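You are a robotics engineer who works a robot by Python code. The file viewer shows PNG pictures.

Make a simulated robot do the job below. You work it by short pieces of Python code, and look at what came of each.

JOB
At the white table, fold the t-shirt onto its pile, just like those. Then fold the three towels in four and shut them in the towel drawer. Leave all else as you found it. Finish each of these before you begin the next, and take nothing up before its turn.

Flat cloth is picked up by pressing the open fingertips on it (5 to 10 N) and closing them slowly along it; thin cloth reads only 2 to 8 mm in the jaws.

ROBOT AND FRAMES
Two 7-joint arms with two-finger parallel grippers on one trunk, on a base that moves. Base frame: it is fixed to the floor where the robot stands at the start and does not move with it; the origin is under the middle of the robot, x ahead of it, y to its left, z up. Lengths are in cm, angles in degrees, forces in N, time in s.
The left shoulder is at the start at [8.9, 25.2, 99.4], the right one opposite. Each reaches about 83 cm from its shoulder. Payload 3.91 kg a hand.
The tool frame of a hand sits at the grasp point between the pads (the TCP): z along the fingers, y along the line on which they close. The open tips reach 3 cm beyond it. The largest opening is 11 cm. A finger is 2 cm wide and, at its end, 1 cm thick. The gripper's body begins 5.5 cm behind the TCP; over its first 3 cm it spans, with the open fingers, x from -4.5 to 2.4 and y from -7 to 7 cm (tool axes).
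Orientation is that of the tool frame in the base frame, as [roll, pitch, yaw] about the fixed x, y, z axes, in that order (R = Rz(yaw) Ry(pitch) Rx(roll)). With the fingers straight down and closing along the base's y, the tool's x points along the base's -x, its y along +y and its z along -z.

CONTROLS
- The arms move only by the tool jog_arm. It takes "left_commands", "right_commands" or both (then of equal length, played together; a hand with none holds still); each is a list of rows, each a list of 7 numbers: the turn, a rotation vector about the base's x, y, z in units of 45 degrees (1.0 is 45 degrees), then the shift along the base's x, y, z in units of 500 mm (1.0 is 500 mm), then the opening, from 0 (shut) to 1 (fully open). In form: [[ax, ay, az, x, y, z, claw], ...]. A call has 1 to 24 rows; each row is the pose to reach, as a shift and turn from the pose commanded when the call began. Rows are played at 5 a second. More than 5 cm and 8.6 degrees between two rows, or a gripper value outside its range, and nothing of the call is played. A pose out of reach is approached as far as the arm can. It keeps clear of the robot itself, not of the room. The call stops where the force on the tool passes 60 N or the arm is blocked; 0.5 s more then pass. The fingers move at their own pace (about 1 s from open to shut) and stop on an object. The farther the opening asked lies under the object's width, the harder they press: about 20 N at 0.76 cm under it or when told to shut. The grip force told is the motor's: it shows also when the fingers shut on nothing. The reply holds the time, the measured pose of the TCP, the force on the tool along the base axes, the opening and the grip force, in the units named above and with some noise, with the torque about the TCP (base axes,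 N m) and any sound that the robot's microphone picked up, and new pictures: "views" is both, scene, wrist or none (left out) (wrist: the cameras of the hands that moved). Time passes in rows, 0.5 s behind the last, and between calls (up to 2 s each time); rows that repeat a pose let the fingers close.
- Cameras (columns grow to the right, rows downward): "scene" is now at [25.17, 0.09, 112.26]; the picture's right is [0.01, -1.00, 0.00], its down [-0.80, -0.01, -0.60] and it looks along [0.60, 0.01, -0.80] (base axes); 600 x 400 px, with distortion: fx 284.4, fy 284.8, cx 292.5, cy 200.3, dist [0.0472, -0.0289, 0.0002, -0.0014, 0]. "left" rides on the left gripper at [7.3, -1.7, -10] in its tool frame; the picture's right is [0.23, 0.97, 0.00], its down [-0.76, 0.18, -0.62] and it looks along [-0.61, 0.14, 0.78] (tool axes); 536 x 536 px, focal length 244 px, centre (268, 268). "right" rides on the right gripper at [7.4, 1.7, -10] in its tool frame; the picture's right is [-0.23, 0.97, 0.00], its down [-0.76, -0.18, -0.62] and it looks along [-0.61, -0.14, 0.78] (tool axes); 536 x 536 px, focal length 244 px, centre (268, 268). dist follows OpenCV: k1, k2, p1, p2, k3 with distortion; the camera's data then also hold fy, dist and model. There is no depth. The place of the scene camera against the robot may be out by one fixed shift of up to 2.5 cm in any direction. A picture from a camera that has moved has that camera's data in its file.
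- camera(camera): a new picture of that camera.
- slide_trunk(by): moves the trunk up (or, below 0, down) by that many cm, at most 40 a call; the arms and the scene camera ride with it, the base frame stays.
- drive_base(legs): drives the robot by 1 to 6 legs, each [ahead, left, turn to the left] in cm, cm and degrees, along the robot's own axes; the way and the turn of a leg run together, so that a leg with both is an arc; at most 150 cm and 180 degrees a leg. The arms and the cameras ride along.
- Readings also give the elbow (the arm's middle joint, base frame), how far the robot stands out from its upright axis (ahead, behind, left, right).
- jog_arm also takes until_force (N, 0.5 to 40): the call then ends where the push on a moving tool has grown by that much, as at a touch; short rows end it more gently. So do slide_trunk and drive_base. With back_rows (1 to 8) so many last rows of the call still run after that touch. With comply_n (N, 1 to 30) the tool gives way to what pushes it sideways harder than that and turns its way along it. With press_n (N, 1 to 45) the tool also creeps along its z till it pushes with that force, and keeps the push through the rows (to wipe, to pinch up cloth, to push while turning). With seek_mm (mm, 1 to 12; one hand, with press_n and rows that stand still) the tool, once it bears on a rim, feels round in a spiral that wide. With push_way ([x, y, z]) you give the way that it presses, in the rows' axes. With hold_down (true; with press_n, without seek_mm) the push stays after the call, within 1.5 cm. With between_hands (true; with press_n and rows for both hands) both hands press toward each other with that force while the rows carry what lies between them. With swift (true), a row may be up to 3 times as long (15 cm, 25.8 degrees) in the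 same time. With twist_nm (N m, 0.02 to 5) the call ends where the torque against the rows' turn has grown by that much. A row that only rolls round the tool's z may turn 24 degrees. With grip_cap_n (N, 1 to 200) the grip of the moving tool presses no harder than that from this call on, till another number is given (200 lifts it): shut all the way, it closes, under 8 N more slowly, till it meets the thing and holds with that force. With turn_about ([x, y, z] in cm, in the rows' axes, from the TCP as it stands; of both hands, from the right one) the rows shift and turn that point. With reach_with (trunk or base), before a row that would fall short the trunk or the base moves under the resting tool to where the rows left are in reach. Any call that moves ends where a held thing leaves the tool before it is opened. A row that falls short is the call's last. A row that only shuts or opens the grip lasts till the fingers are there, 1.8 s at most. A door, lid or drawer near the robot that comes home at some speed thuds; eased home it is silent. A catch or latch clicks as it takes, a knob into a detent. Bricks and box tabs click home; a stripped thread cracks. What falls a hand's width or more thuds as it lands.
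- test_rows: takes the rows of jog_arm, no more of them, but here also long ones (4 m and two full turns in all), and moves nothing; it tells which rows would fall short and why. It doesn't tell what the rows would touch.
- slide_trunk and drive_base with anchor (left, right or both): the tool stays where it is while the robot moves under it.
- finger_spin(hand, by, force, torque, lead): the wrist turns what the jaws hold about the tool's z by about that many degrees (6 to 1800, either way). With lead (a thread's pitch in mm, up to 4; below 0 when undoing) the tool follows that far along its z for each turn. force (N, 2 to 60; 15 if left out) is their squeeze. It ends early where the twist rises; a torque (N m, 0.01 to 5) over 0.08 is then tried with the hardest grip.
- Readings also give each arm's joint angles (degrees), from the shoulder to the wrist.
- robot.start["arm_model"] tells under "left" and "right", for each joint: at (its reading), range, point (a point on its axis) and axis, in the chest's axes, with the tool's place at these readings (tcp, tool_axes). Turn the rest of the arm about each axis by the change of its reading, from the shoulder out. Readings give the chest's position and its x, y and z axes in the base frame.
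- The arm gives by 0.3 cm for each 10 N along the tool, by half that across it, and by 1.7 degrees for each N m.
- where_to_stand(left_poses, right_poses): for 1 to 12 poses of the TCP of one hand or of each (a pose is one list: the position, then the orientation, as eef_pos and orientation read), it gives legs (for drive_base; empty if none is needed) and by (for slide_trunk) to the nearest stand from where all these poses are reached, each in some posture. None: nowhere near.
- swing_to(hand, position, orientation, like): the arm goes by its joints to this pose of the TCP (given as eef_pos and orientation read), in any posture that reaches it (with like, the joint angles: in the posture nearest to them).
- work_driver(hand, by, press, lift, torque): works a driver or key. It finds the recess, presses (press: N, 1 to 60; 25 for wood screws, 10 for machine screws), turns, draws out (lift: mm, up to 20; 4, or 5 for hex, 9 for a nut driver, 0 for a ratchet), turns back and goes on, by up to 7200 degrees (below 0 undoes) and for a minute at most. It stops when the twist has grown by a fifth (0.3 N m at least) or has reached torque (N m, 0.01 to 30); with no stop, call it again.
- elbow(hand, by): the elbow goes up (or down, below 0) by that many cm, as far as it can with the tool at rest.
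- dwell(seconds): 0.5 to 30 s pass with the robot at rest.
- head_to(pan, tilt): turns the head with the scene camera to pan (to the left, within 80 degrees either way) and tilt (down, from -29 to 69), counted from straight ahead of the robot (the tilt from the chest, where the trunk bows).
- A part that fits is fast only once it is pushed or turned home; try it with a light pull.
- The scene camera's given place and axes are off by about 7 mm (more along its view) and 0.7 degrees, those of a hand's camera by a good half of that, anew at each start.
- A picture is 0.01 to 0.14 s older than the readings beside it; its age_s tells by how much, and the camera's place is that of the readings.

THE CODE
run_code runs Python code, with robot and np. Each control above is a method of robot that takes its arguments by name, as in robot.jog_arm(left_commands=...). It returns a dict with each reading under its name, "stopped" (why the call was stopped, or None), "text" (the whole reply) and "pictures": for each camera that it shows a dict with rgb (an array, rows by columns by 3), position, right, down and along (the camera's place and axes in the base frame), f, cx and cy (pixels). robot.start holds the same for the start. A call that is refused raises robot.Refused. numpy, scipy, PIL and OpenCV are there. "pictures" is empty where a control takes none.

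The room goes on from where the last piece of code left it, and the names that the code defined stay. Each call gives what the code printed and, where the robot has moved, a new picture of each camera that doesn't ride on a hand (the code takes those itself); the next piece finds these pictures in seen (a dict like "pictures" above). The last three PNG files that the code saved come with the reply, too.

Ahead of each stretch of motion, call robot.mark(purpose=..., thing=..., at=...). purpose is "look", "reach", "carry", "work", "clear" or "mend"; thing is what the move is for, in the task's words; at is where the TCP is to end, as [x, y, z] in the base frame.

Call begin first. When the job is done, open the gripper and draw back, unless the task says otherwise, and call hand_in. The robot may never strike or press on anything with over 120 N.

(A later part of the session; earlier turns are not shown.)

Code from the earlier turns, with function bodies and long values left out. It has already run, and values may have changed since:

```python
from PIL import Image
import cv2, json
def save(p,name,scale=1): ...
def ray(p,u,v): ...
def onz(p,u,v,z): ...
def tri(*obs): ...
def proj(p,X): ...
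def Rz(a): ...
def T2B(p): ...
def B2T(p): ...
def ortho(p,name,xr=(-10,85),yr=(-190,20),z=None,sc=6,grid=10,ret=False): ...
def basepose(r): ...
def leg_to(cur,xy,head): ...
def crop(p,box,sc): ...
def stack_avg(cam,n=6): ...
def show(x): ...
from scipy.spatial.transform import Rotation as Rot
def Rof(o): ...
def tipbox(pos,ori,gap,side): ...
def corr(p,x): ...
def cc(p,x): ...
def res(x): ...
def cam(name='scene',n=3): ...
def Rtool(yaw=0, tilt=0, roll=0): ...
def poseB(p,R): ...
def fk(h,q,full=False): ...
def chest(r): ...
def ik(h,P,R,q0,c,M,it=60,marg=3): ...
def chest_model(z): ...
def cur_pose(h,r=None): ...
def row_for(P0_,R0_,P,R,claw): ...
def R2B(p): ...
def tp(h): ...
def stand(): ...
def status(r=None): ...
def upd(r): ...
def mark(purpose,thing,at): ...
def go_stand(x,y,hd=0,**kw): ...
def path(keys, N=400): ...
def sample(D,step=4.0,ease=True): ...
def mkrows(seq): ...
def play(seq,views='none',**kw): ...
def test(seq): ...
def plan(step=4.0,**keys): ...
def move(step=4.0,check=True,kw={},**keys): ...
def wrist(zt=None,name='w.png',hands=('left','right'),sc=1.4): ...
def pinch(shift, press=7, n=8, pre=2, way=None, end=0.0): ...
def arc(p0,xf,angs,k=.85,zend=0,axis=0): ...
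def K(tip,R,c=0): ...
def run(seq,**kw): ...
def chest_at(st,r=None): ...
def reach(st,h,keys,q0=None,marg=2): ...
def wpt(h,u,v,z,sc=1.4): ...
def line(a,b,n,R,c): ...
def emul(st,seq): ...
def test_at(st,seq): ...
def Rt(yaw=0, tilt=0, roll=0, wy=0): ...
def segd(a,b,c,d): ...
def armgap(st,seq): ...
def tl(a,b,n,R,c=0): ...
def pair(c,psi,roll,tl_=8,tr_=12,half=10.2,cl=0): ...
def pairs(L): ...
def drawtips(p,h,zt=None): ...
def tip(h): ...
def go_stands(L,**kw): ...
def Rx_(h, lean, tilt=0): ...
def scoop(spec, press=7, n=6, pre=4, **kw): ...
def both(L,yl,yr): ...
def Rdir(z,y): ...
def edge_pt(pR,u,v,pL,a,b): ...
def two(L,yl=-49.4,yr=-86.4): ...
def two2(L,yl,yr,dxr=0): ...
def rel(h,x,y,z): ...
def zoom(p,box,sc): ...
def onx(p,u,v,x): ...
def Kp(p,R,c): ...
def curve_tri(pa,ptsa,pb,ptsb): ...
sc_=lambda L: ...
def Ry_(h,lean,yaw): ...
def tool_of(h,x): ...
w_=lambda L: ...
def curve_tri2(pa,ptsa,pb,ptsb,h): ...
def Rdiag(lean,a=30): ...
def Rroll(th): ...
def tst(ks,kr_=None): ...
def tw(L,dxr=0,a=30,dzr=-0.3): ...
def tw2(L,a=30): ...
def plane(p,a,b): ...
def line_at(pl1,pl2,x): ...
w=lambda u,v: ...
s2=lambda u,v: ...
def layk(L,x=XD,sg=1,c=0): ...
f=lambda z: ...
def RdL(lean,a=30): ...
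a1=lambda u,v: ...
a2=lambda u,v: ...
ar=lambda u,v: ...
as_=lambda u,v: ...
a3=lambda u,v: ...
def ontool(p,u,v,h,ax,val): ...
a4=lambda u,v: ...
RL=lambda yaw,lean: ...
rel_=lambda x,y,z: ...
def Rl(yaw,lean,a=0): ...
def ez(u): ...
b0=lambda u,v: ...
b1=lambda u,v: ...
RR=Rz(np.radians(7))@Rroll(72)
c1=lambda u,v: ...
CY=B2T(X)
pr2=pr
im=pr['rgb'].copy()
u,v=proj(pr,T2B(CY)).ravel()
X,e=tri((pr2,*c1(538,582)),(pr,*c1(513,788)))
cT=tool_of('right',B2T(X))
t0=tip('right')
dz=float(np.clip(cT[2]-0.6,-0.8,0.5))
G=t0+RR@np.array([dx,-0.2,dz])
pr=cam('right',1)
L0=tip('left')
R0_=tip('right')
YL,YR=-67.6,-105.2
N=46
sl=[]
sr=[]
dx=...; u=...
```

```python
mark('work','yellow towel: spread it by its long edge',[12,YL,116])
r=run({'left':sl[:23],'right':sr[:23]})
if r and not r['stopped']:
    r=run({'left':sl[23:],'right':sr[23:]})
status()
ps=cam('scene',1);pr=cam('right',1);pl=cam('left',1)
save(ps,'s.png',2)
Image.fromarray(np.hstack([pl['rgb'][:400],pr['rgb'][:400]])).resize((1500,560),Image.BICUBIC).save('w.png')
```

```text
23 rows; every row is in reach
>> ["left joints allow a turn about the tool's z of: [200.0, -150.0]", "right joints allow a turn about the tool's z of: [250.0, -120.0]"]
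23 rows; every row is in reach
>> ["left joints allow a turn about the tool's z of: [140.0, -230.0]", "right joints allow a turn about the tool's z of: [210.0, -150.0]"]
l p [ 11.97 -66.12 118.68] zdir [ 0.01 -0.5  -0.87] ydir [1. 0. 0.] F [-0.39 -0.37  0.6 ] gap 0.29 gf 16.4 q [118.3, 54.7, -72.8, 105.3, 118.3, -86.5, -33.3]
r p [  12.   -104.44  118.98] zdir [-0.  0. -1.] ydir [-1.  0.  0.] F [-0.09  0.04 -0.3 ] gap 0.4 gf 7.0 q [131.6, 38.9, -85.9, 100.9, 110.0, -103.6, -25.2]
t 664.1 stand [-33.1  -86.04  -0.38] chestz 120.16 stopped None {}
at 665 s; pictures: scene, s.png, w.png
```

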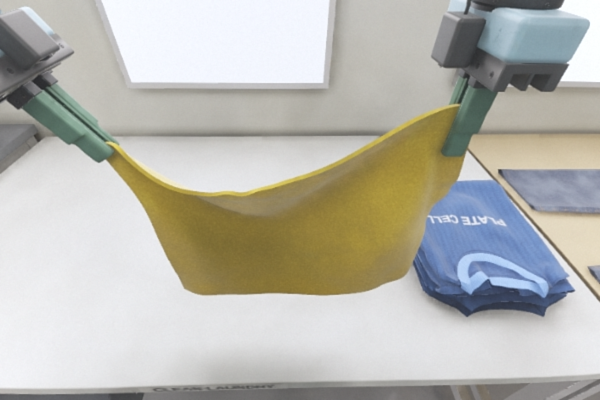

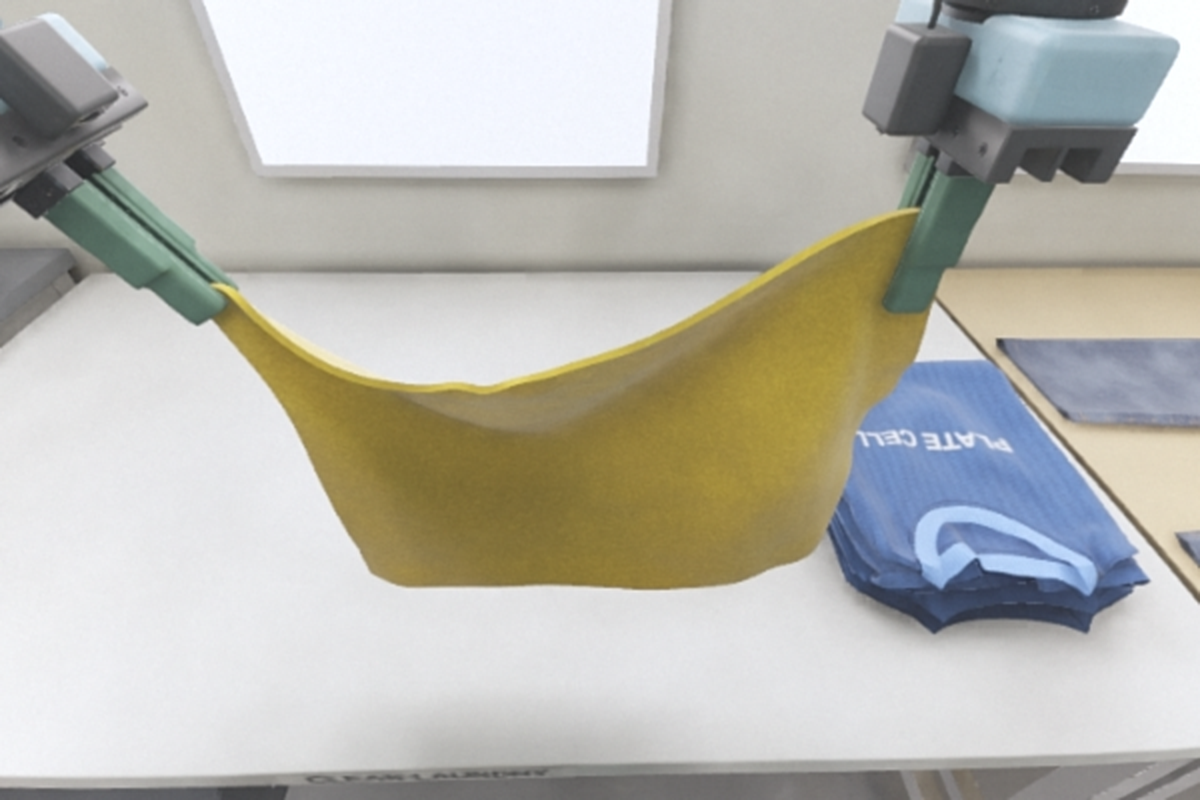

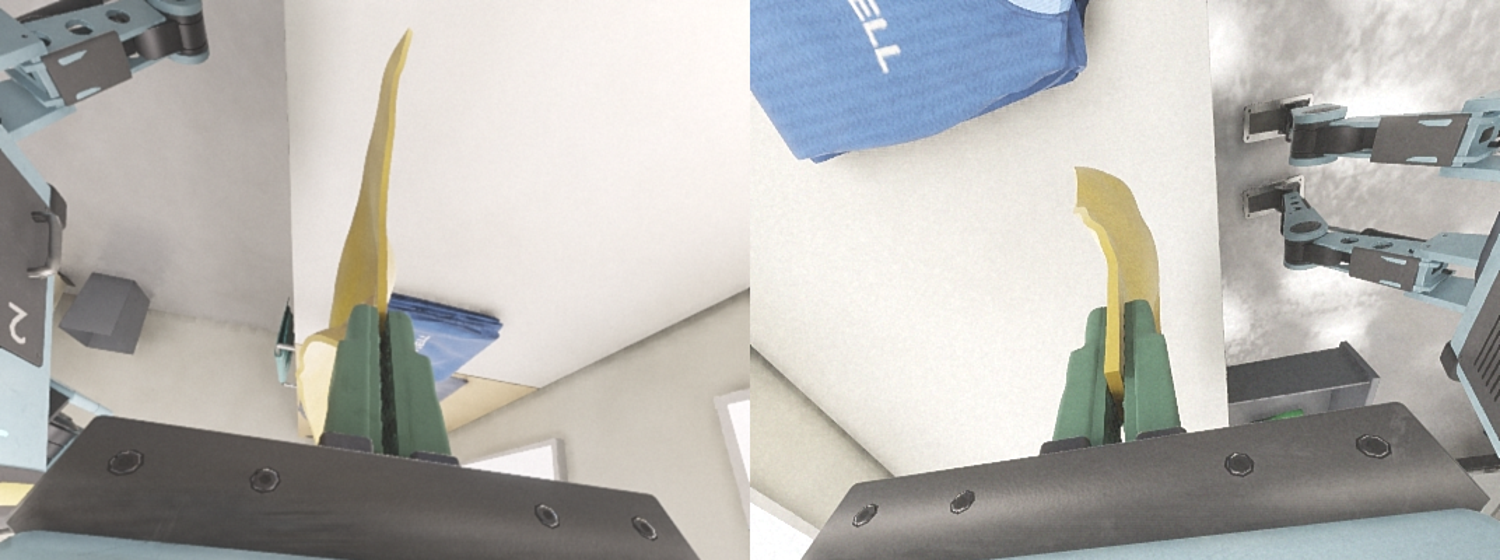

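```python
ps=cam('scene',1)
for nm,(u,v) in dict(rtop=(917,210),ltop=(220,285),rtip=(905,310),ltip=(205,318),lbot=(372,572),rbot=(812,553),mid=(487,388),bot=(600,586)).items():
    print(nm,np.round(onx(ps,u/2,v/2,12),1))
X,e=tri((ps,372/2,572/2),(pl,409/1.4,29/1.4));print('lbot',B2T(X),e)
print(tip('left'),tip('right'))
save(ps,'s.png',2)
```

```text
rtop [  12.  -103.5  121.5]
ltop [ 12.  -68.3 117.6]
rtip [  12.  -105.1  115.8]
ltip [ 12.  -66.7 115.6]
lbot [ 12.  -69.4  89.8]
rbot [  12.  -106.5   91.7]
mid [ 12.  -81.3 110.4]
bot [ 12.  -88.8  86.8]
lbot [ 12.07 -68.92  89.13] [0.3800882341628087, 0.3800882341628363]
[ 11.99 -67.62 116.08] [  12.   -104.44  115.98]
at 665 s; pictures: s.png
```

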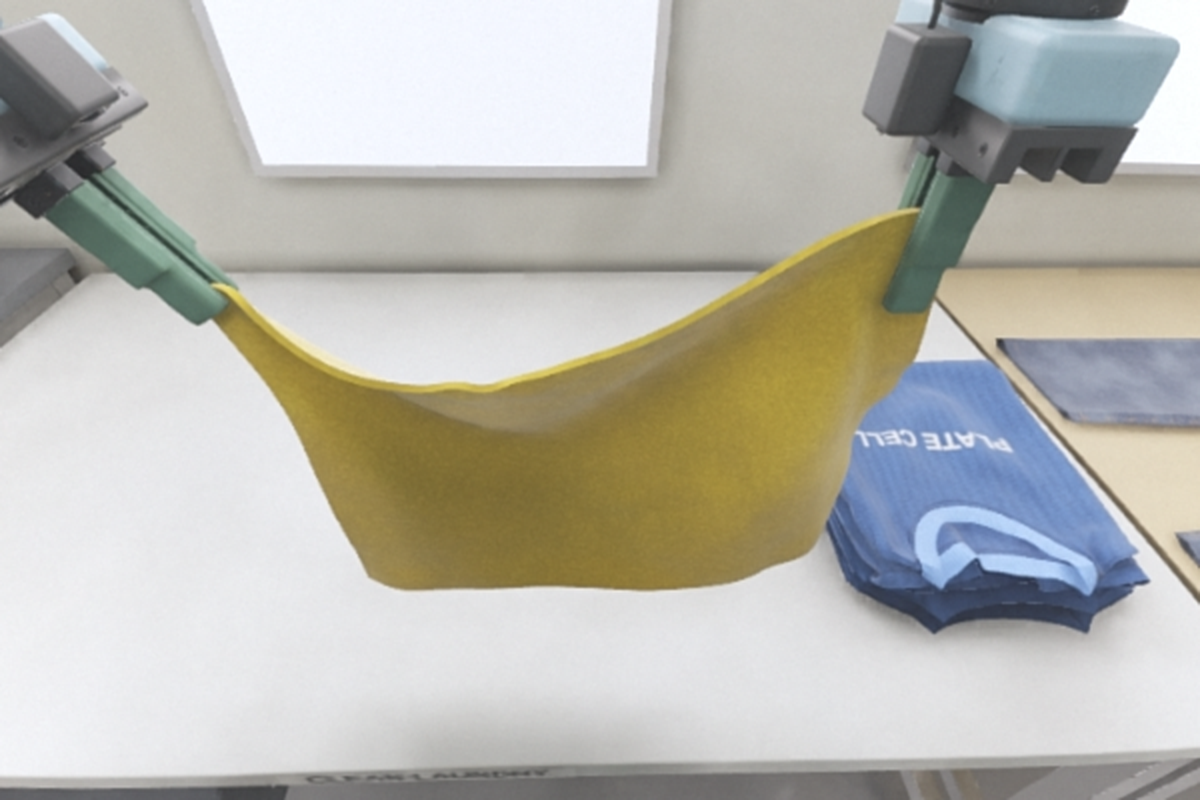

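```python
YL,YR=-66.8,-104.9
DB=3.5
def ty(L,a=30):
    out={'left':[],'right':[]}
    for x,z,ln,c in L:
        Rr=Rx_('right',ln)
        out['left'].append(K([x,YL,z],RdL(ln,a),c));out['right'].append(K(np.array([x,YR,z-0.3])+DB*Rr[:,2],Rr,c))
    return out
mark('work','yellow towel: lay it down and fold it in half',[6,YL,111])
r=move(1.6,**ty([(6,111,0,0)]));status()
upd(robot.head_to(pan=0,tilt=52))
ps=cam('scene',1);pr=cam('right',1);pl=cam('left',1)
save(ps,'s.png',2)
Image.fromarray(np.hstack([pl['rgb'][:400],pr['rgb'][:400]])).resize((1500,560),Image.BICUBIC).save('w.png')
```

```text
8 rows; every row is in reach
>> ["left joints allow a turn about the tool's z of: [140.0, -210.0]", "right joints allow a turn about the tool's z of: [190.0, -160.0]"]
l p [  6.07 -65.33 113.55] zdir [-0.   -0.5  -0.87] ydir [ 1. -0. -0.] F [-0.16 -0.36  0.7 ] gap 0.29 gf 16.5 q [112.5, 64.2, -72.6, 121.2, 116.4, -80.2, -30.1]
r p [   5.94 -104.83  110.17] zdir [ 0.  0. -1.] ydir [-1.   -0.01 -0.  ] F [-0.32  0.26 -0.4 ] gap 0.4 gf 7.3 q [125.0, 46.8, -89.0, 121.2, 104.6, -94.7, -15.6]
t 667.0 stand [-33.09 -86.03  -0.38] chestz 120.19 stopped None {}
at 670 s; pictures: scene, s.png, w.png
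```

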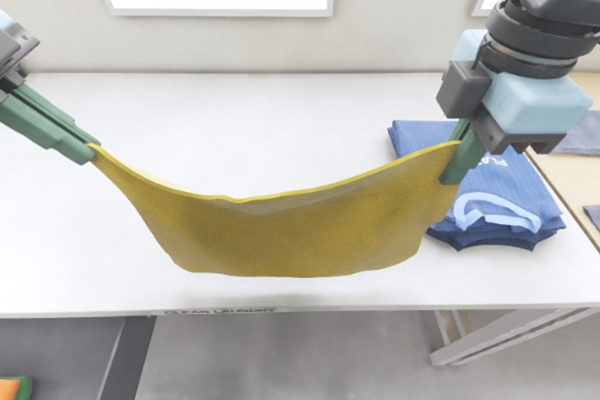

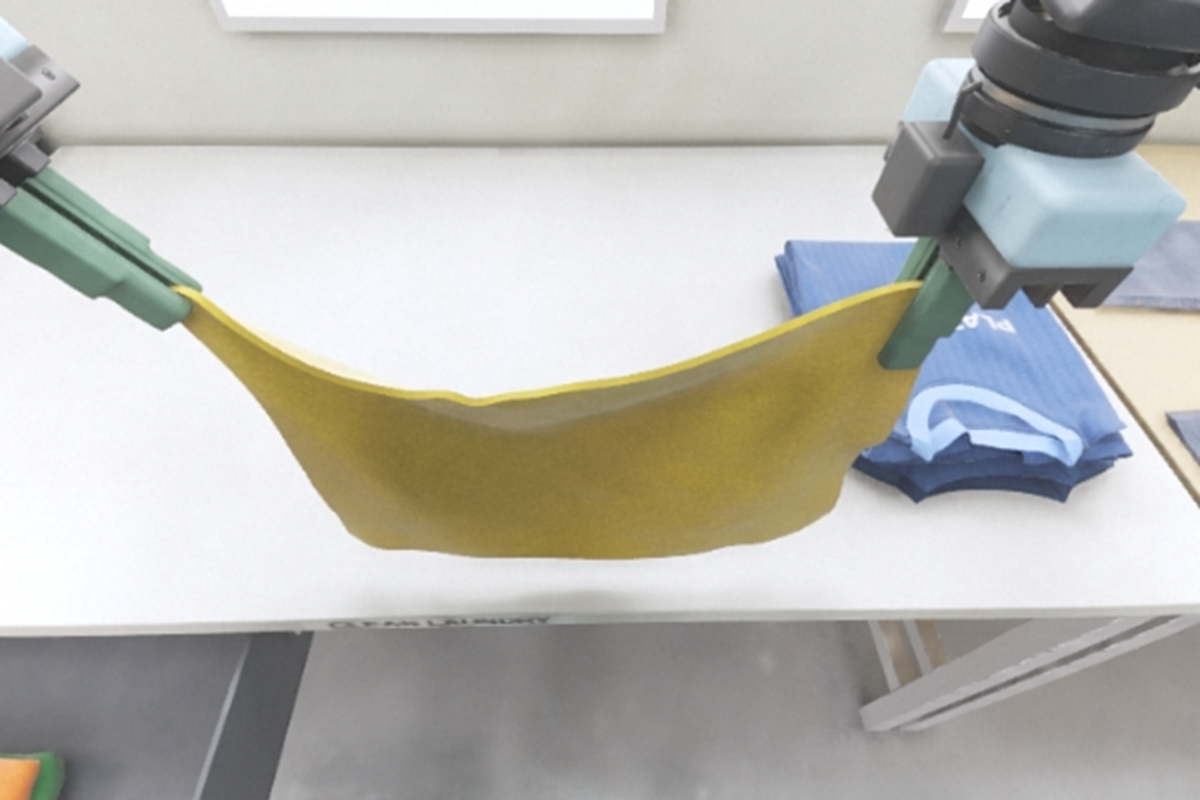

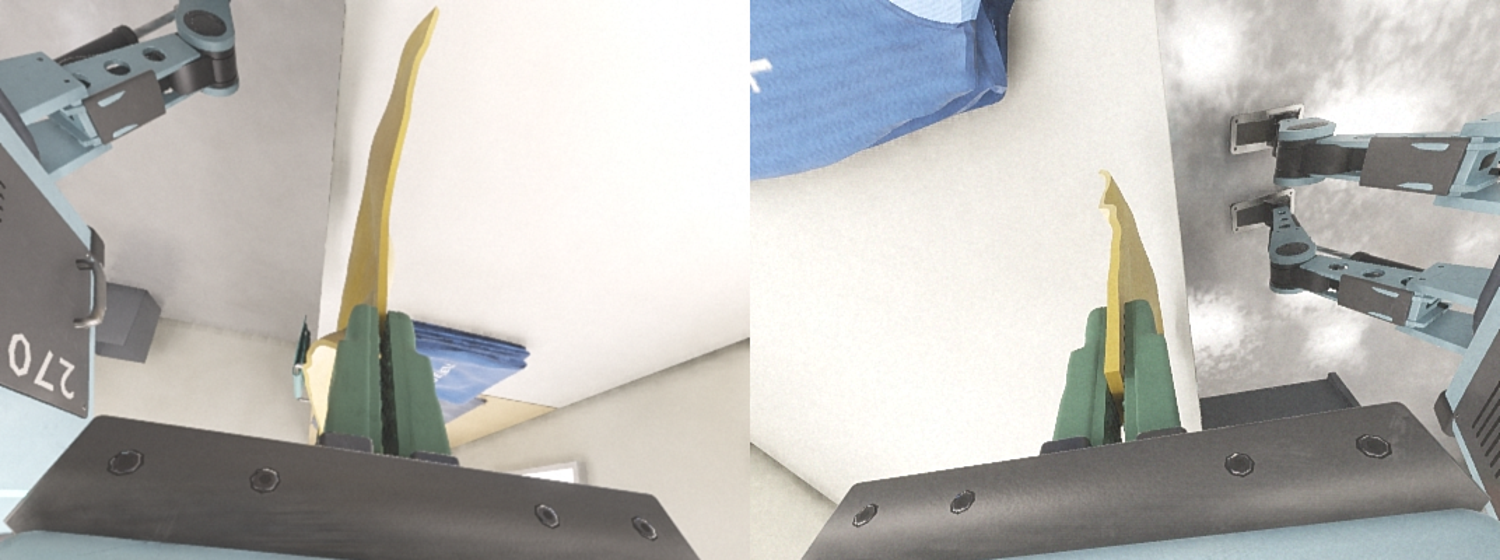

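```python
YL,YR=-66.6,-105.2
r=move(2.6,**ty([(7.2,108.4,0,0),(11,106.6,0,0),(15,104.3,0,0),(22,97.8,3,0),(28,91.5,8,0),(32,87.5,12,0)]));status()
ps=cam('scene',3);pr=cam('right',1);pl=cam('left',1)
save(ps,'s.png',2)
ortho(ps,'o.png',xr=(0,45),yr=(-118,-55),z=80.6,sc=16,grid=5)
Image.fromarray(np.hstack([pl['rgb'][:400],pr['rgb'][:400]])).resize((1500,560),Image.BICUBIC).save('w.png')
```

```text
15 rows; every row is in reach
>> ["left joints allow a turn about the tool's z of: [90.0, -250.0]", "right joints allow a turn about the tool's z of: [220.0, -120.0]"]
l p [ 31.43 -65.07  90.08] zdir [ 0.18 -0.5  -0.85] ydir [0.98 0.   0.21] F [-0.73 -0.66  0.8 ] gap 0.29 gf 16.4 q [92.3, 33.7, -80.3, 59.6, 102.7, -60.5, -75.7]
r p [  32.03 -105.22   86.74] zdir [ 0.21 -0.   -0.98] ydir [-0.98 -0.   -0.21] F [-0.31  0.03  0.1 ] gap 0.4 gf 6.9 q [99.9, 20.9, -98.1, 57.1, 80.2, -65.4, -50.6]
t 674.4 stand [-33.1  -86.04  -0.38] chestz 120.2 stopped None {}
at 675 s; pictures: scene, s.png, o.png, w.png
```

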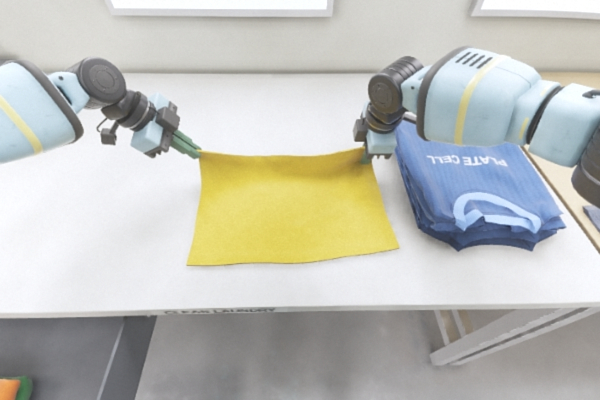

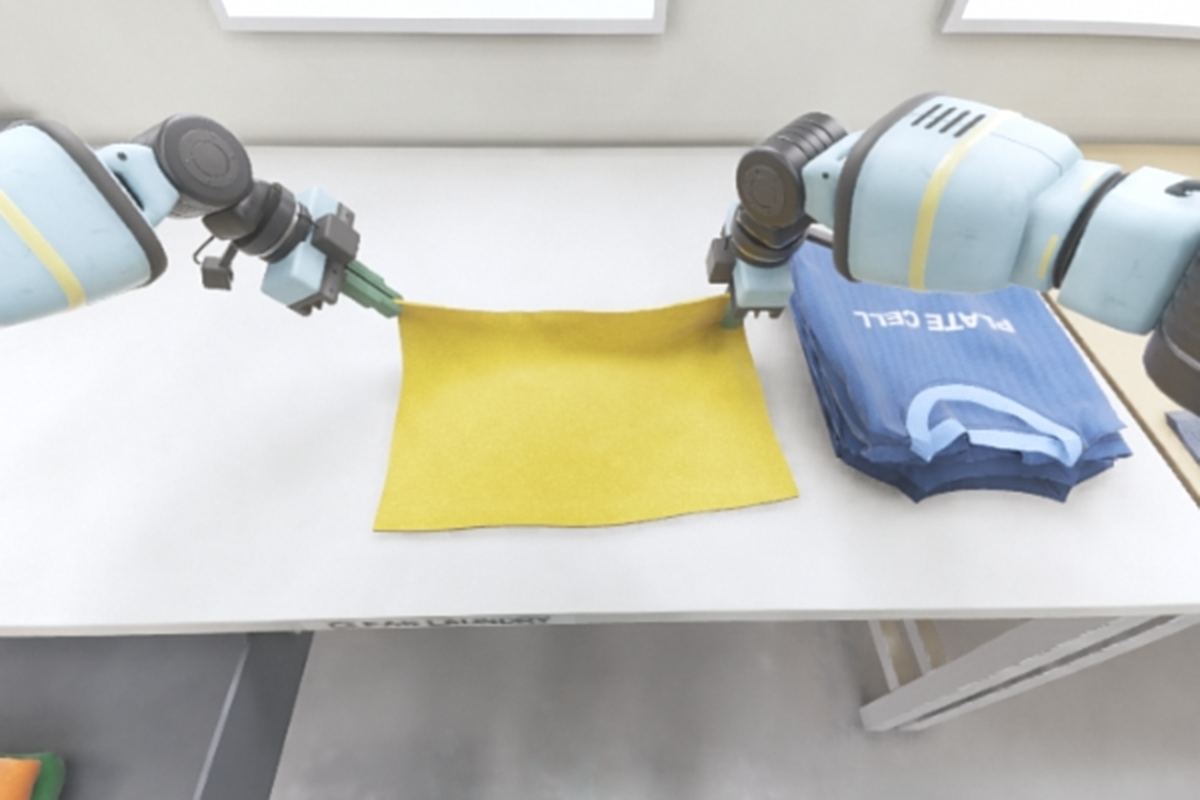

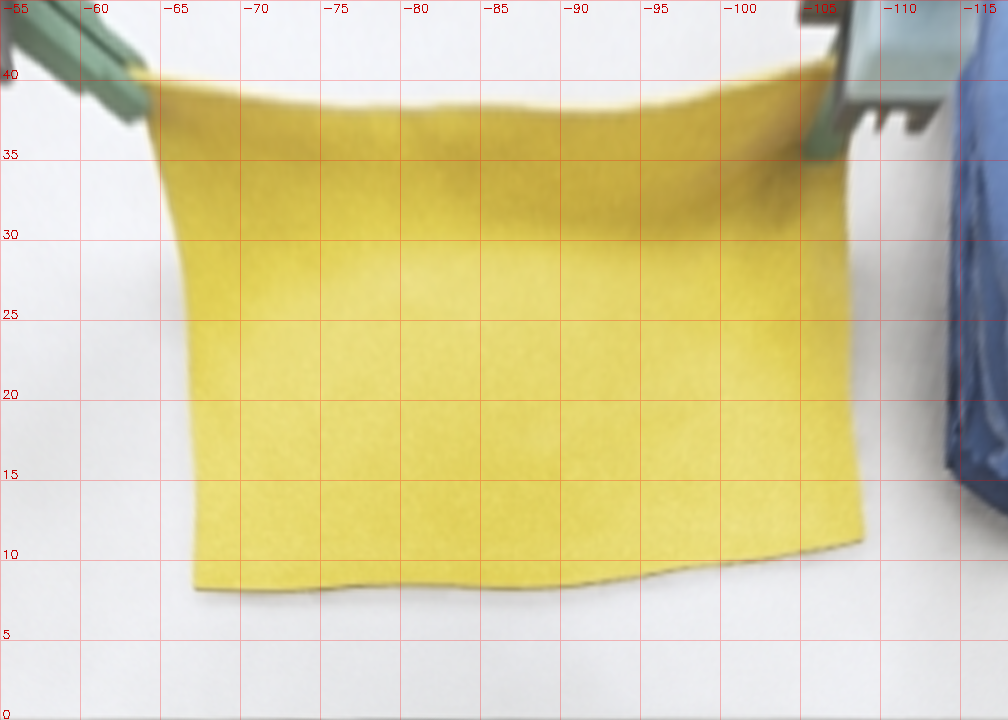

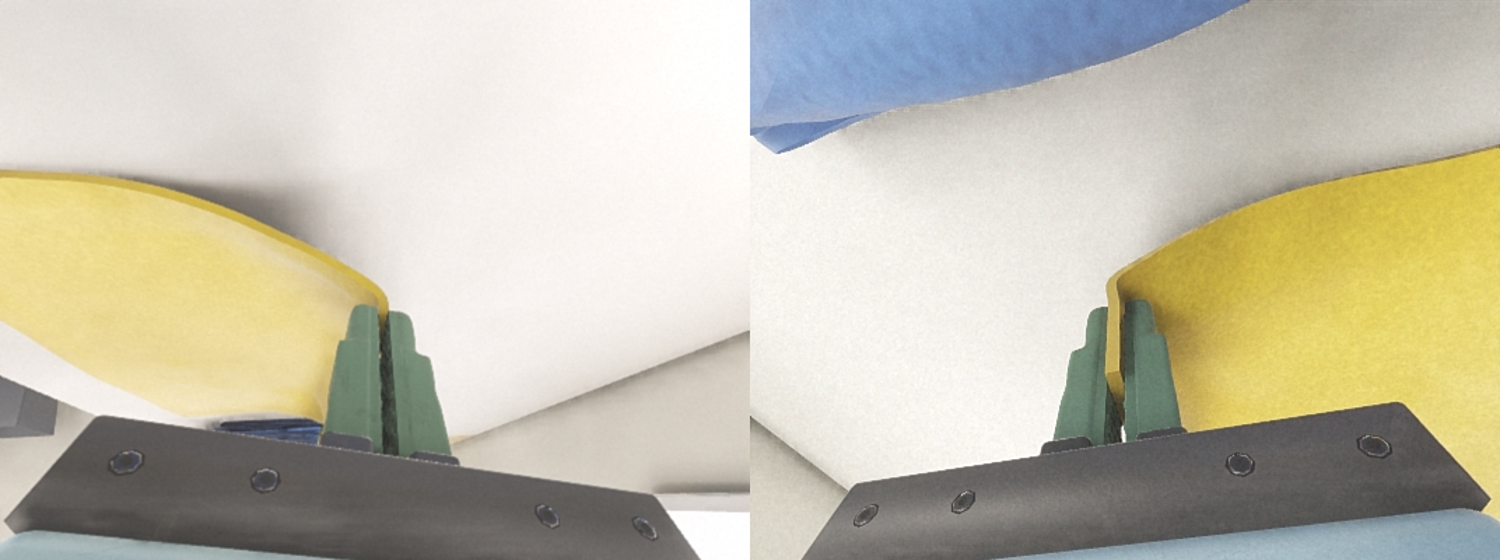

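```python
Lk=[(27,-67.0,88.8,22),(20.5,-67.6,88.3,35),(14.5,-68.2,86,44),(10.6,-68.5,82.9,49)]
Rk=[(29.2,-105.6,85.5,22),(24.4,-106.1,85.5,35),(19.8,-106.6,84.3,44),(16.9,-106.9,82.5,50)]
kw=dict(left=[K(k[:3],RdL(k[3],30),0) for k in Lk],right=[K(k[:3],Rx_('right',k[3]),0) for k in Rk])
print(reach(stand(),'left',kw['left']),reach(stand(),'right',kw['right']))
mark('work','yellow towel: first fold',Lk[-1][:3])
r=move(2.4,**kw);status()
ps=cam('scene',3);pr=cam('right',1);pl=cam('left',1)
save(ps,'s.png',2)
ortho(ps,'o.png',xr=(0,45),yr=(-118,-55),z=81,sc=16,grid=5)
Image.fromarray(np.hstack([pl['rgb'][:400],pr['rgb'][:400]])).resize((1500,560),Image.BICUBIC).save('w.png')
```

```text
[(array([ 91.,  47., -83.,  87.,  91., -47., -62.]), 0.0), (array([ 85.,  58., -87., 110.,  60., -34., -39.]), 0.0), (array([ 69.,  63., -81., 123.,  26., -32., -19.]), 0.0), (array([ 54.,  64., -76., 125.,   2., -31.,  -8.]), 0.0)] [(array([ 103.,   32., -102.,   83.,   66.,  -60.,  -31.]), 0.0), (array([ 101.,   41., -106.,  104.,   40.,  -60.,   -8.]), 0.0), (array([  95.,   46., -109.,  116.,   19.,  -65.,    5.]), 0.0), (array([  89.,   48., -111.,  120.,    4.,  -70.,   12.]), 0.0)]
12 rows; every row is in reach
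>> ["left joints allow a turn about the tool's z of: [220.0, -280.0]", "right joints allow a turn about the tool's z of: [260.0, -210.0]"]
l p [  8.58 -66.95  84.55] zdir [ 0.66 -0.5  -0.57] ydir [ 0.65 -0.    0.76] F [-1.3  -1.17  0.7 ] gap 0.29 gf 15.8 q [52.0, 63.8, -73.5, 125.5, 2.5, -31.1, -9.6]
r p [  14.67 -106.88   84.47] zdir [ 0.76  0.   -0.64] ydir [-0.64  0.   -0.76] F [ 0.19 -0.31  1.2 ] gap 0.4 gf 7.1 q [88.7, 48.0, -109.6, 120.3, 3.7, -69.3, 11.7]
t 677.8 stand [-33.09 -86.03  -0.38] chestz 120.12 stopped None {}
at 678 s; pictures: scene, s.png, o.png, w.png
```

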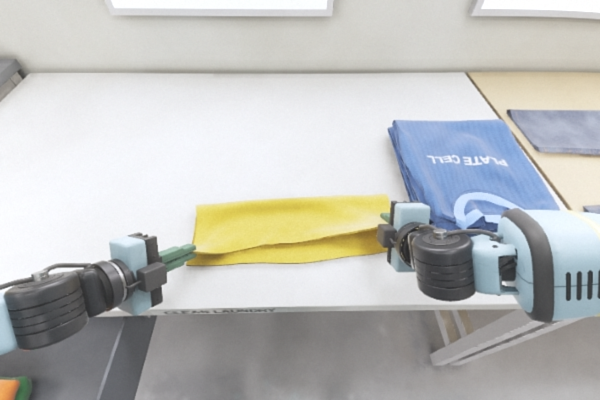

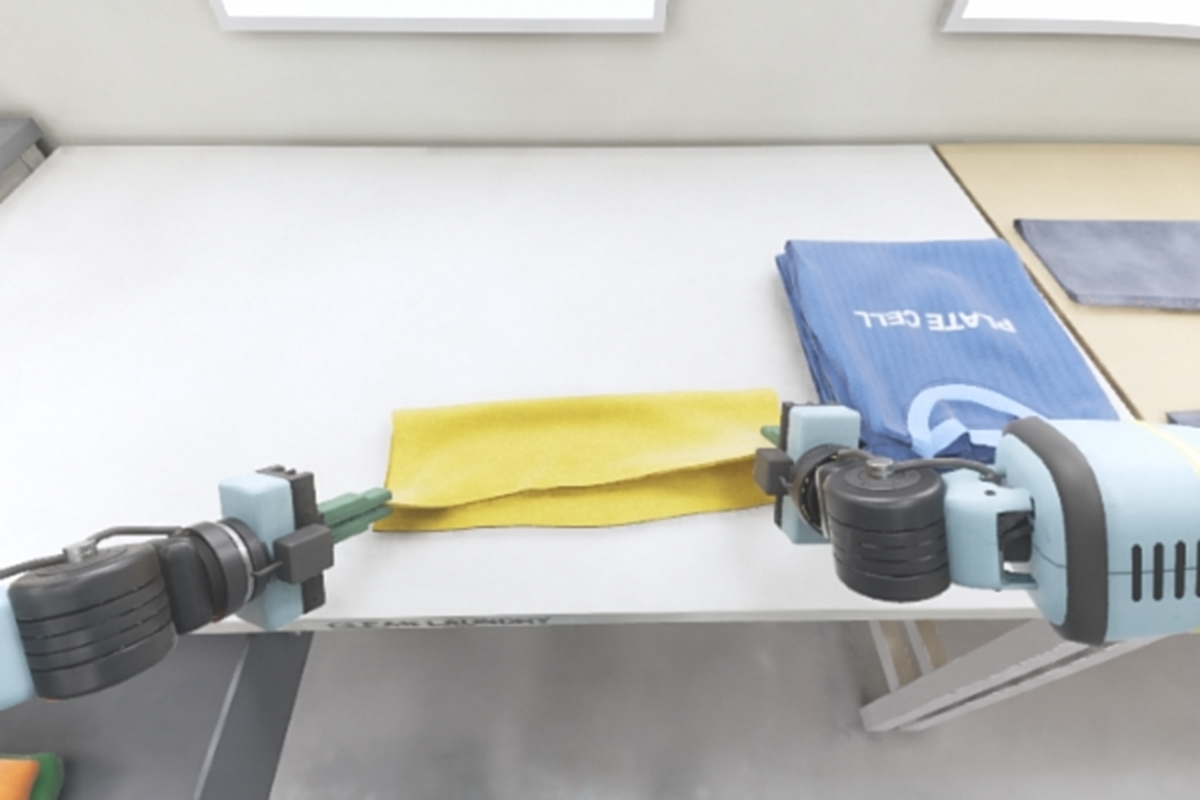

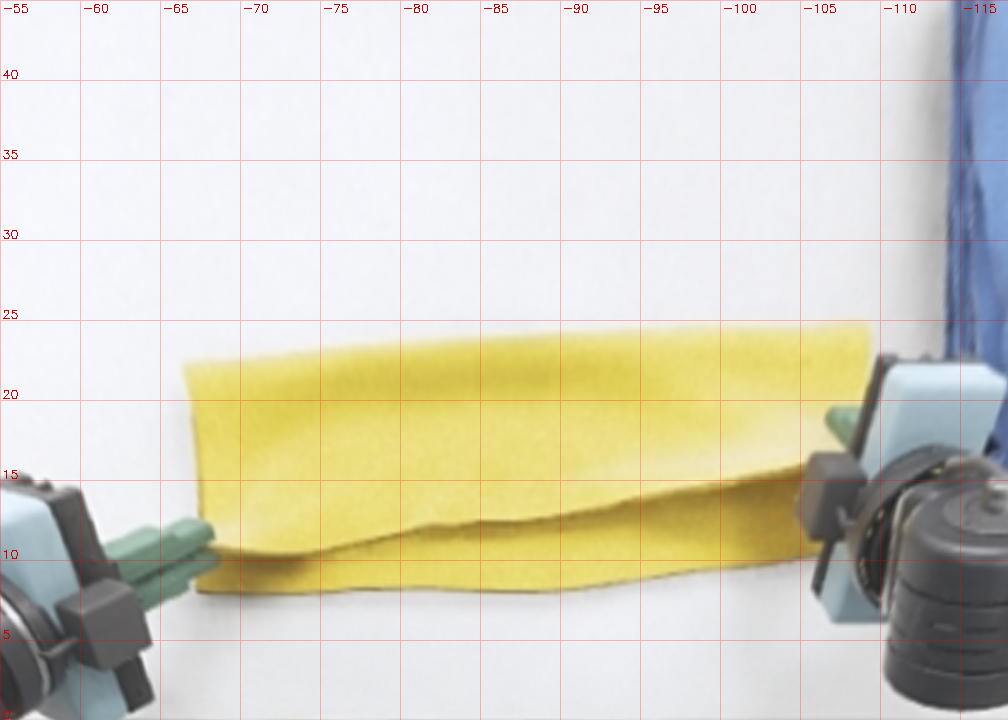

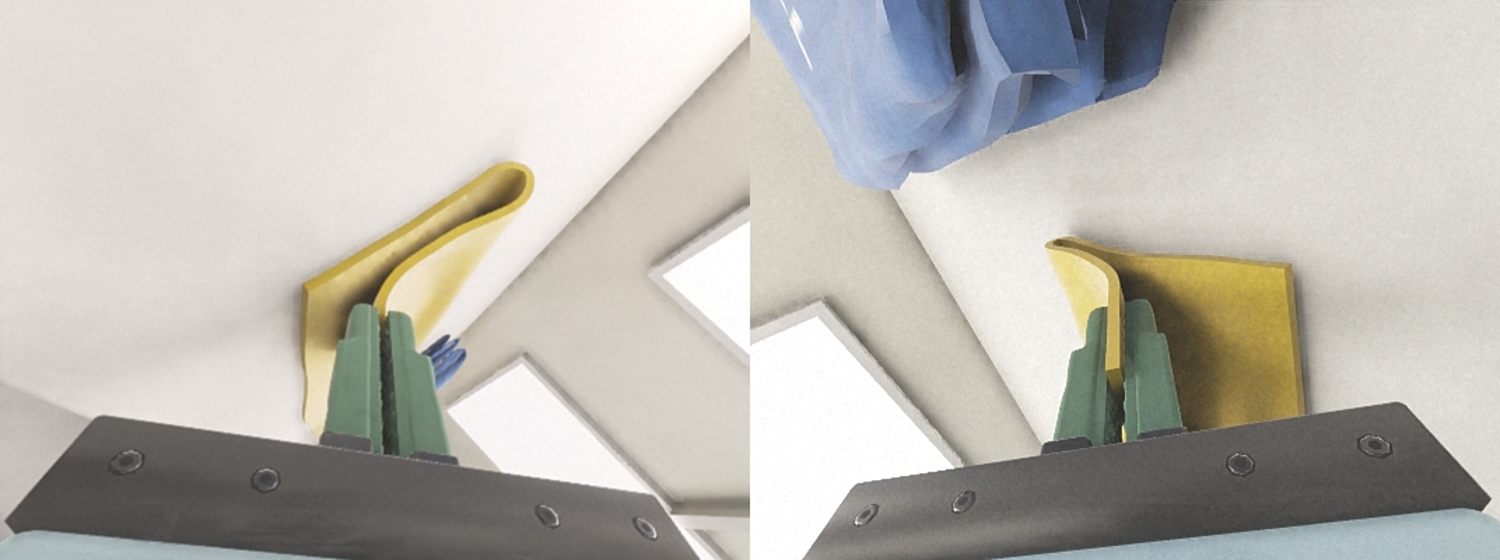

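```python
print('L bottom corner',B2T(onz(pl,305/1.4,289/1.4,80.65)),'crease',B2T(onz(pl,528/1.4,168/1.4,81.2)))
print('R bottom corner',B2T(onz(pr,(1286-750)/1.4,267/1.4,80.4)),'crease',B2T(onz(pr,(1046-750)/1.4,244/1.4,80.8)))
print('R bottom edge',B2T(onz(pr,(1300-750)/1.4,412/1.4,80.4)))
print(tip('left'),tip('right'))
X,e=tri((pr,(1115-750)/1.4,372/1.4),(ps,385,228));print(B2T(X),e)
```

```text
L bottom corner [  8.25 -65.69  80.65] crease [ 21.56 -65.94  81.2 ]
R bottom corner [  10.29 -109.67   80.4 ] crease [  24.76 -109.17   80.8 ]
R bottom edge [   9.45 -104.07   80.4 ]
[ 10.55 -68.44  82.85] [  16.97 -106.86   82.54]
[  14.38 -106.2    84.07] [0.6357629905458282, 0.6357629905458266]
at 678 s; pictures: none, as the robot has not moved
```

```python
RLf=RdL(49,30);RRf=Rx_('right',51)
a_=np.array([9.9,-68.2,82.7]);b_=np.array([15.7,-107.1,82.3])
tl0,tr0=tip('left'),tip('right')
r=run({'left':[K((tl0+a_)/2,RLf,0),K(a_,RLf,0),K(a_,RLf,0.2)],'right':[K((tr0+b_)/2,RRf,0),K(b_,RRf,0),K(b_,RRf,0.2)]})
mark('clear','yellow towel',[1.5,-68.2,82.7])
go_stand(-41.3,-86.03,-0.38);status()
ps=cam('scene',3);pr=cam('right',1);pl=cam('left',1)
save(ps,'s.png',2)
ortho(ps,'o.png',xr=(0,45),yr=(-118,-55),z=81,sc=16,grid=5)
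Image.fromarray(np.hstack([pl['rgb'][:400],pr['rgb'][:400]])).resize((1500,560),Image.BICUBIC).save('w.png')
```

```text
3 rows; every row is in reach
>> ["left joints allow a turn about the tool's z of: [220.0, -280.0]", "right joints allow a turn about the tool's z of: [260.0, -210.0]"]
l p [ -0.44 -66.69  84.39] zdir [ 0.65 -0.5  -0.57] ydir [0.66 0.   0.75] F [-1.3  -0.95  0.6 ] gap 2.2 gf 0.1 q [50.8, 64.5, -73.1, 126.0, 1.7, -30.5, -8.9]
r p [   4.97 -107.06   84.15] zdir [ 0.78 -0.01 -0.63] ydir [-0.63  0.   -0.78] F [-0.16 -0.36  1.3 ] gap 2.2 gf 0.1 q [87.0, 48.5, -110.1, 121.9, 0.2, -71.8, 13.0]
t 680.0 stand [-41.98 -85.59  -0.38] chestz 120.14 stopped None {}
at 680 s; pictures: scene, s.png, o.png, w.png
```

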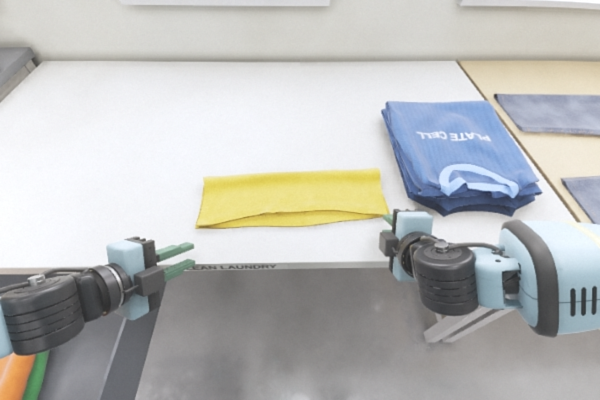

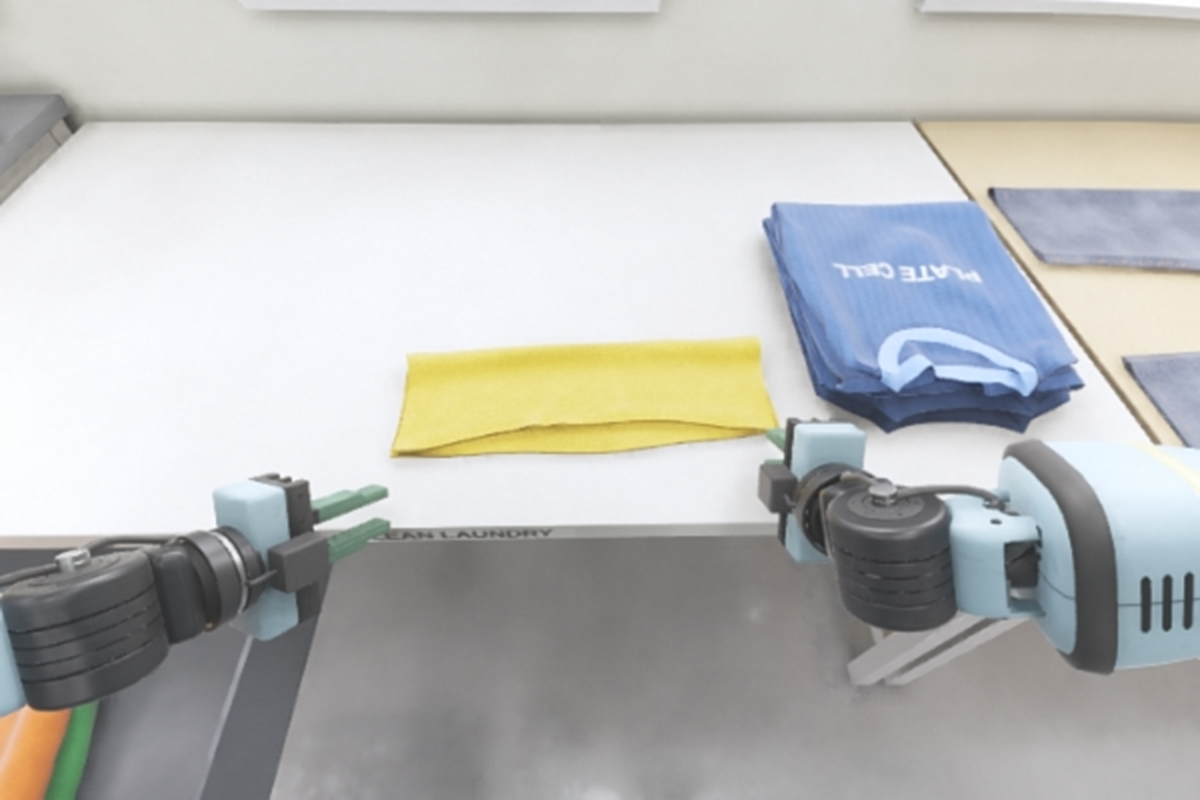

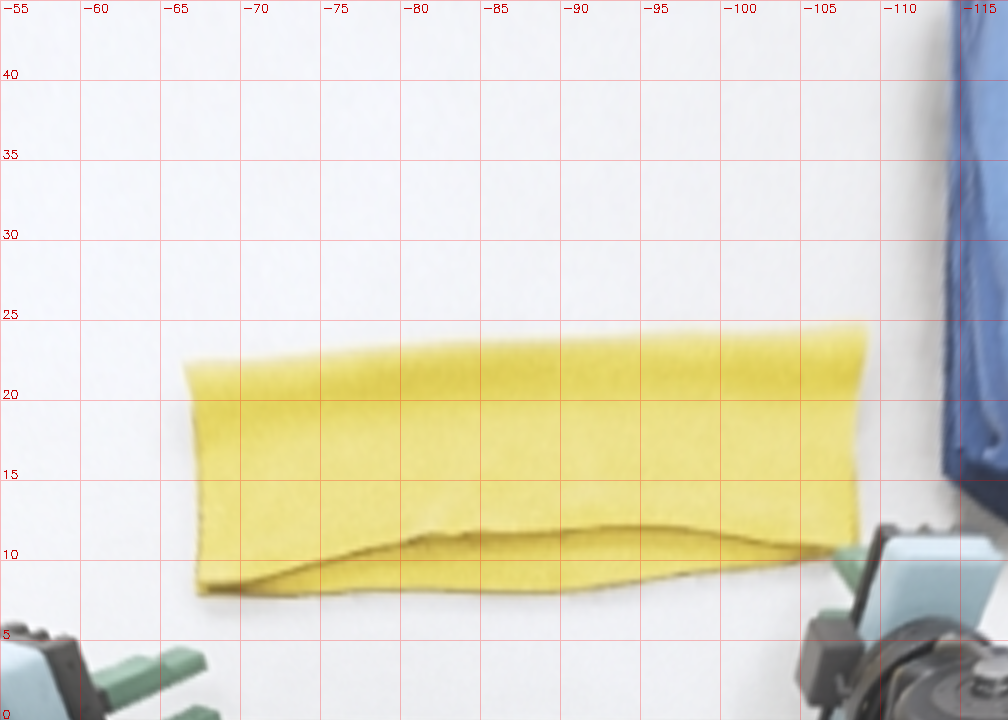

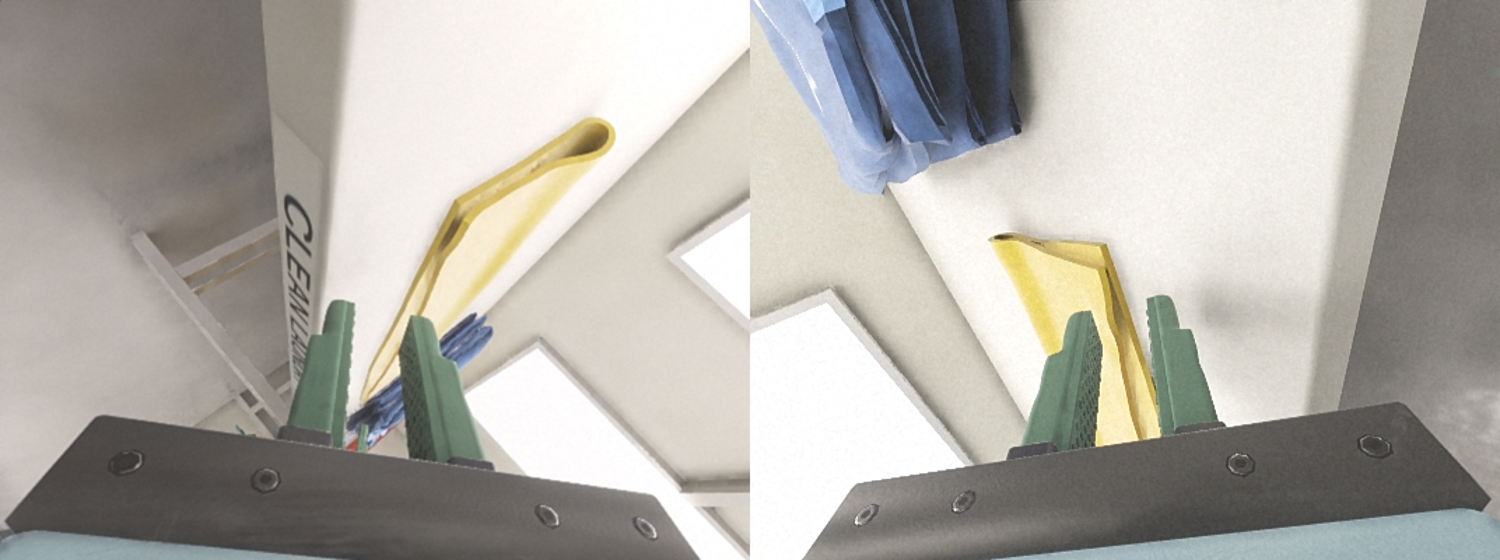

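```python
s=stand()
mark('reach','yellow towel: smooth the top layer',[13.5,-88,81])
kl=[K(rel_(46,17,88),Rz(np.radians(35))@RdL(25,15),0.45),K(rel_(54,17,88),Rt(2,0,0),0.7)]
kr=[K(rel_(45,-22,91),Rz(np.radians(-30))@Rx_('right',30),0.3),K(rel_(43,-26,99),Rt(0,0,0),0.38)]
r=move(left=kl,right=kr)
go_stand(-41,-105,0);status()
ps=cam('scene',3)
ortho(ps,'o.png',xr=(0,45),yr=(-118,-55),z=81,sc=16,grid=5)
wrist(81.0,'w.png',('left',),sc=1.8)
```

```text
17 rows; every row is in reach
>> ["left joints allow a turn about the tool's z of: [230.0, -130.0]", "right joints allow a turn about the tool's z of: [110.0, -230.0]"]
l p [ 12.97 -87.66  90.98] zdir [ 0.  0. -1.] ydir [-0.05  1.    0.  ] F [ 0.59 -0.16  0.  ] gap 7.56 gf 0.1 q [76.4, 26.4, -54.3, 87.1, 57.7, -104.9, 49.3]
r p [   2.29 -130.74  102.01] zdir [-0.  0. -1.] ydir [-0.  1.  0.] F [0.04 0.09 0.2 ] gap 4.0 gf 0.0 q [94.1, 53.6, -67.3, 117.3, 85.9, -102.7, 61.2]
t 686.5 stand [ -40.84 -105.46   -0.08] chestz 120.11 stopped None {}
at 686 s; pictures: scene, o.png, w.png
```

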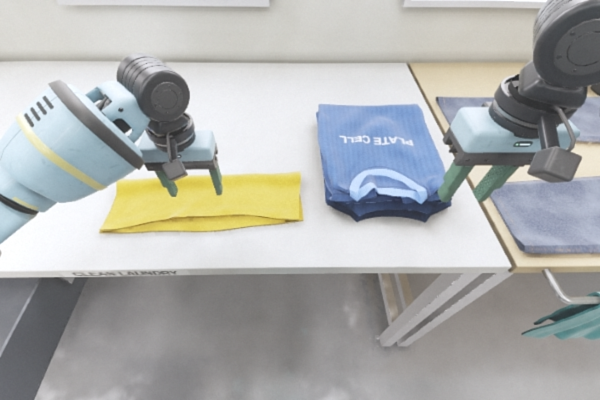

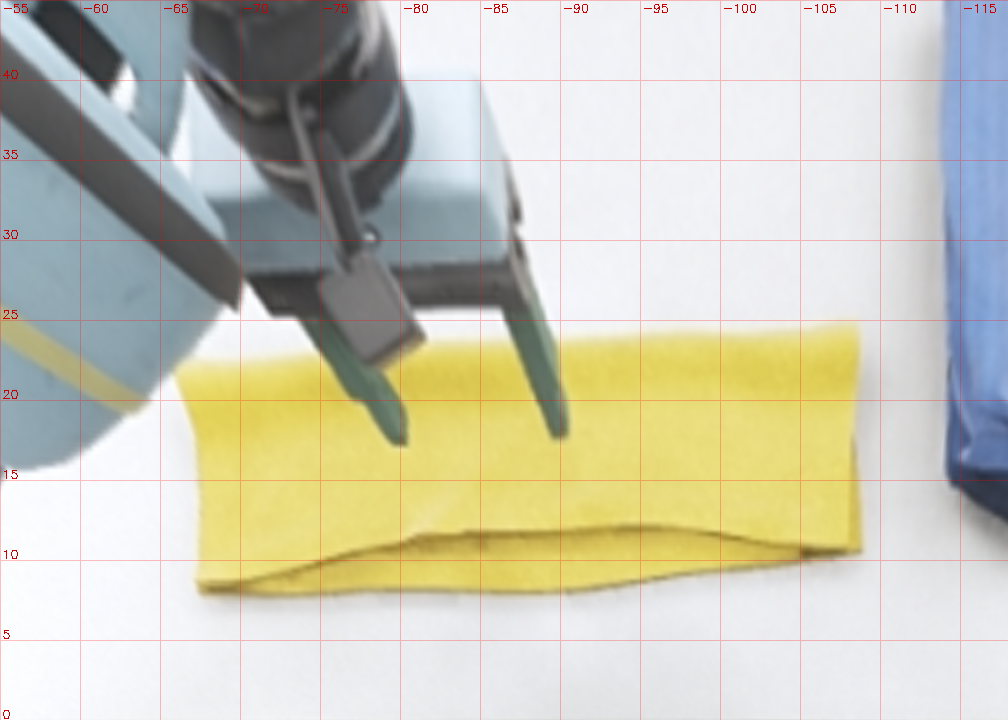

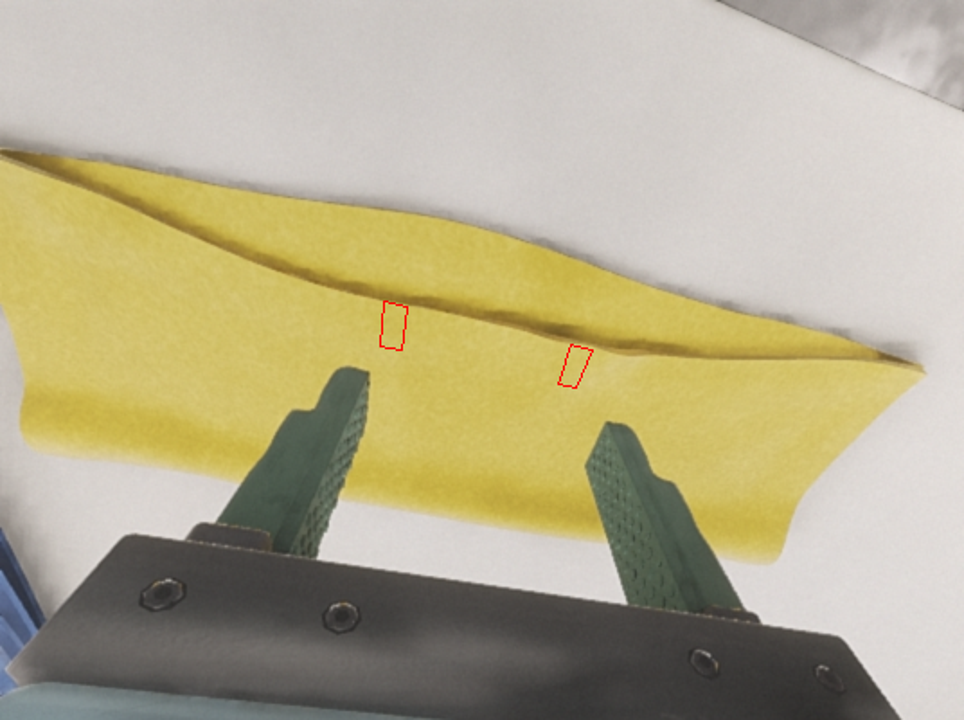

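```python
R2=Rt(2,0,0)
r=move(3.0,left=[K([14.2,-88,81.2],R2,0.85)])
mark('work','yellow towel: smooth the top layer',[11.8,-88,80.9])
t0=tip('left')
seq={'left':[K(t0,R2,0.85)]*4+[K(t0+[-d,0,0],R2,0.85) for d in(0.4,0.8,1.2,1.6)]}
r=play(seq,press_n=2.5,push_way=[0,0,-1.]);status()
ps=cam('scene',2)
ortho(ps,'o.png',xr=(0,45),yr=(-118,-55),z=81,sc=16,grid=5)
wrist(None,'w.png',('left',),sc=1.8)
```

```text
4 rows; every row is in reach
>> ["left joints allow a turn about the tool's z of: [220.0, -170.0]"]
>> ["left joints allow a turn about the tool's z of: [220.0, -170.0]"]
l p [ 12.64 -88.1   83.98] zdir [ 0.  0. -1.] ydir [-0.04  1.    0.  ] F [ 1.17 -0.09  2.4 ] gap 9.18 gf 0.1 q [71.0, 25.2, -56.7, 82.6, 53.0, -97.2, 46.4]
r p [   2.3  -130.84  101.97] zdir [-0.  0. -1.] ydir [-0.  1.  0.] F [-0.13 -0.05  0.1 ] gap 4.0 gf 0.1 q [94.1, 53.6, -67.3, 117.3, 85.9, -102.7, 61.2]
t 689.8 stand [ -40.84 -105.51   -0.08] chestz 120.11 stopped None {}
at 690 s; pictures: scene, o.png, w.png
```

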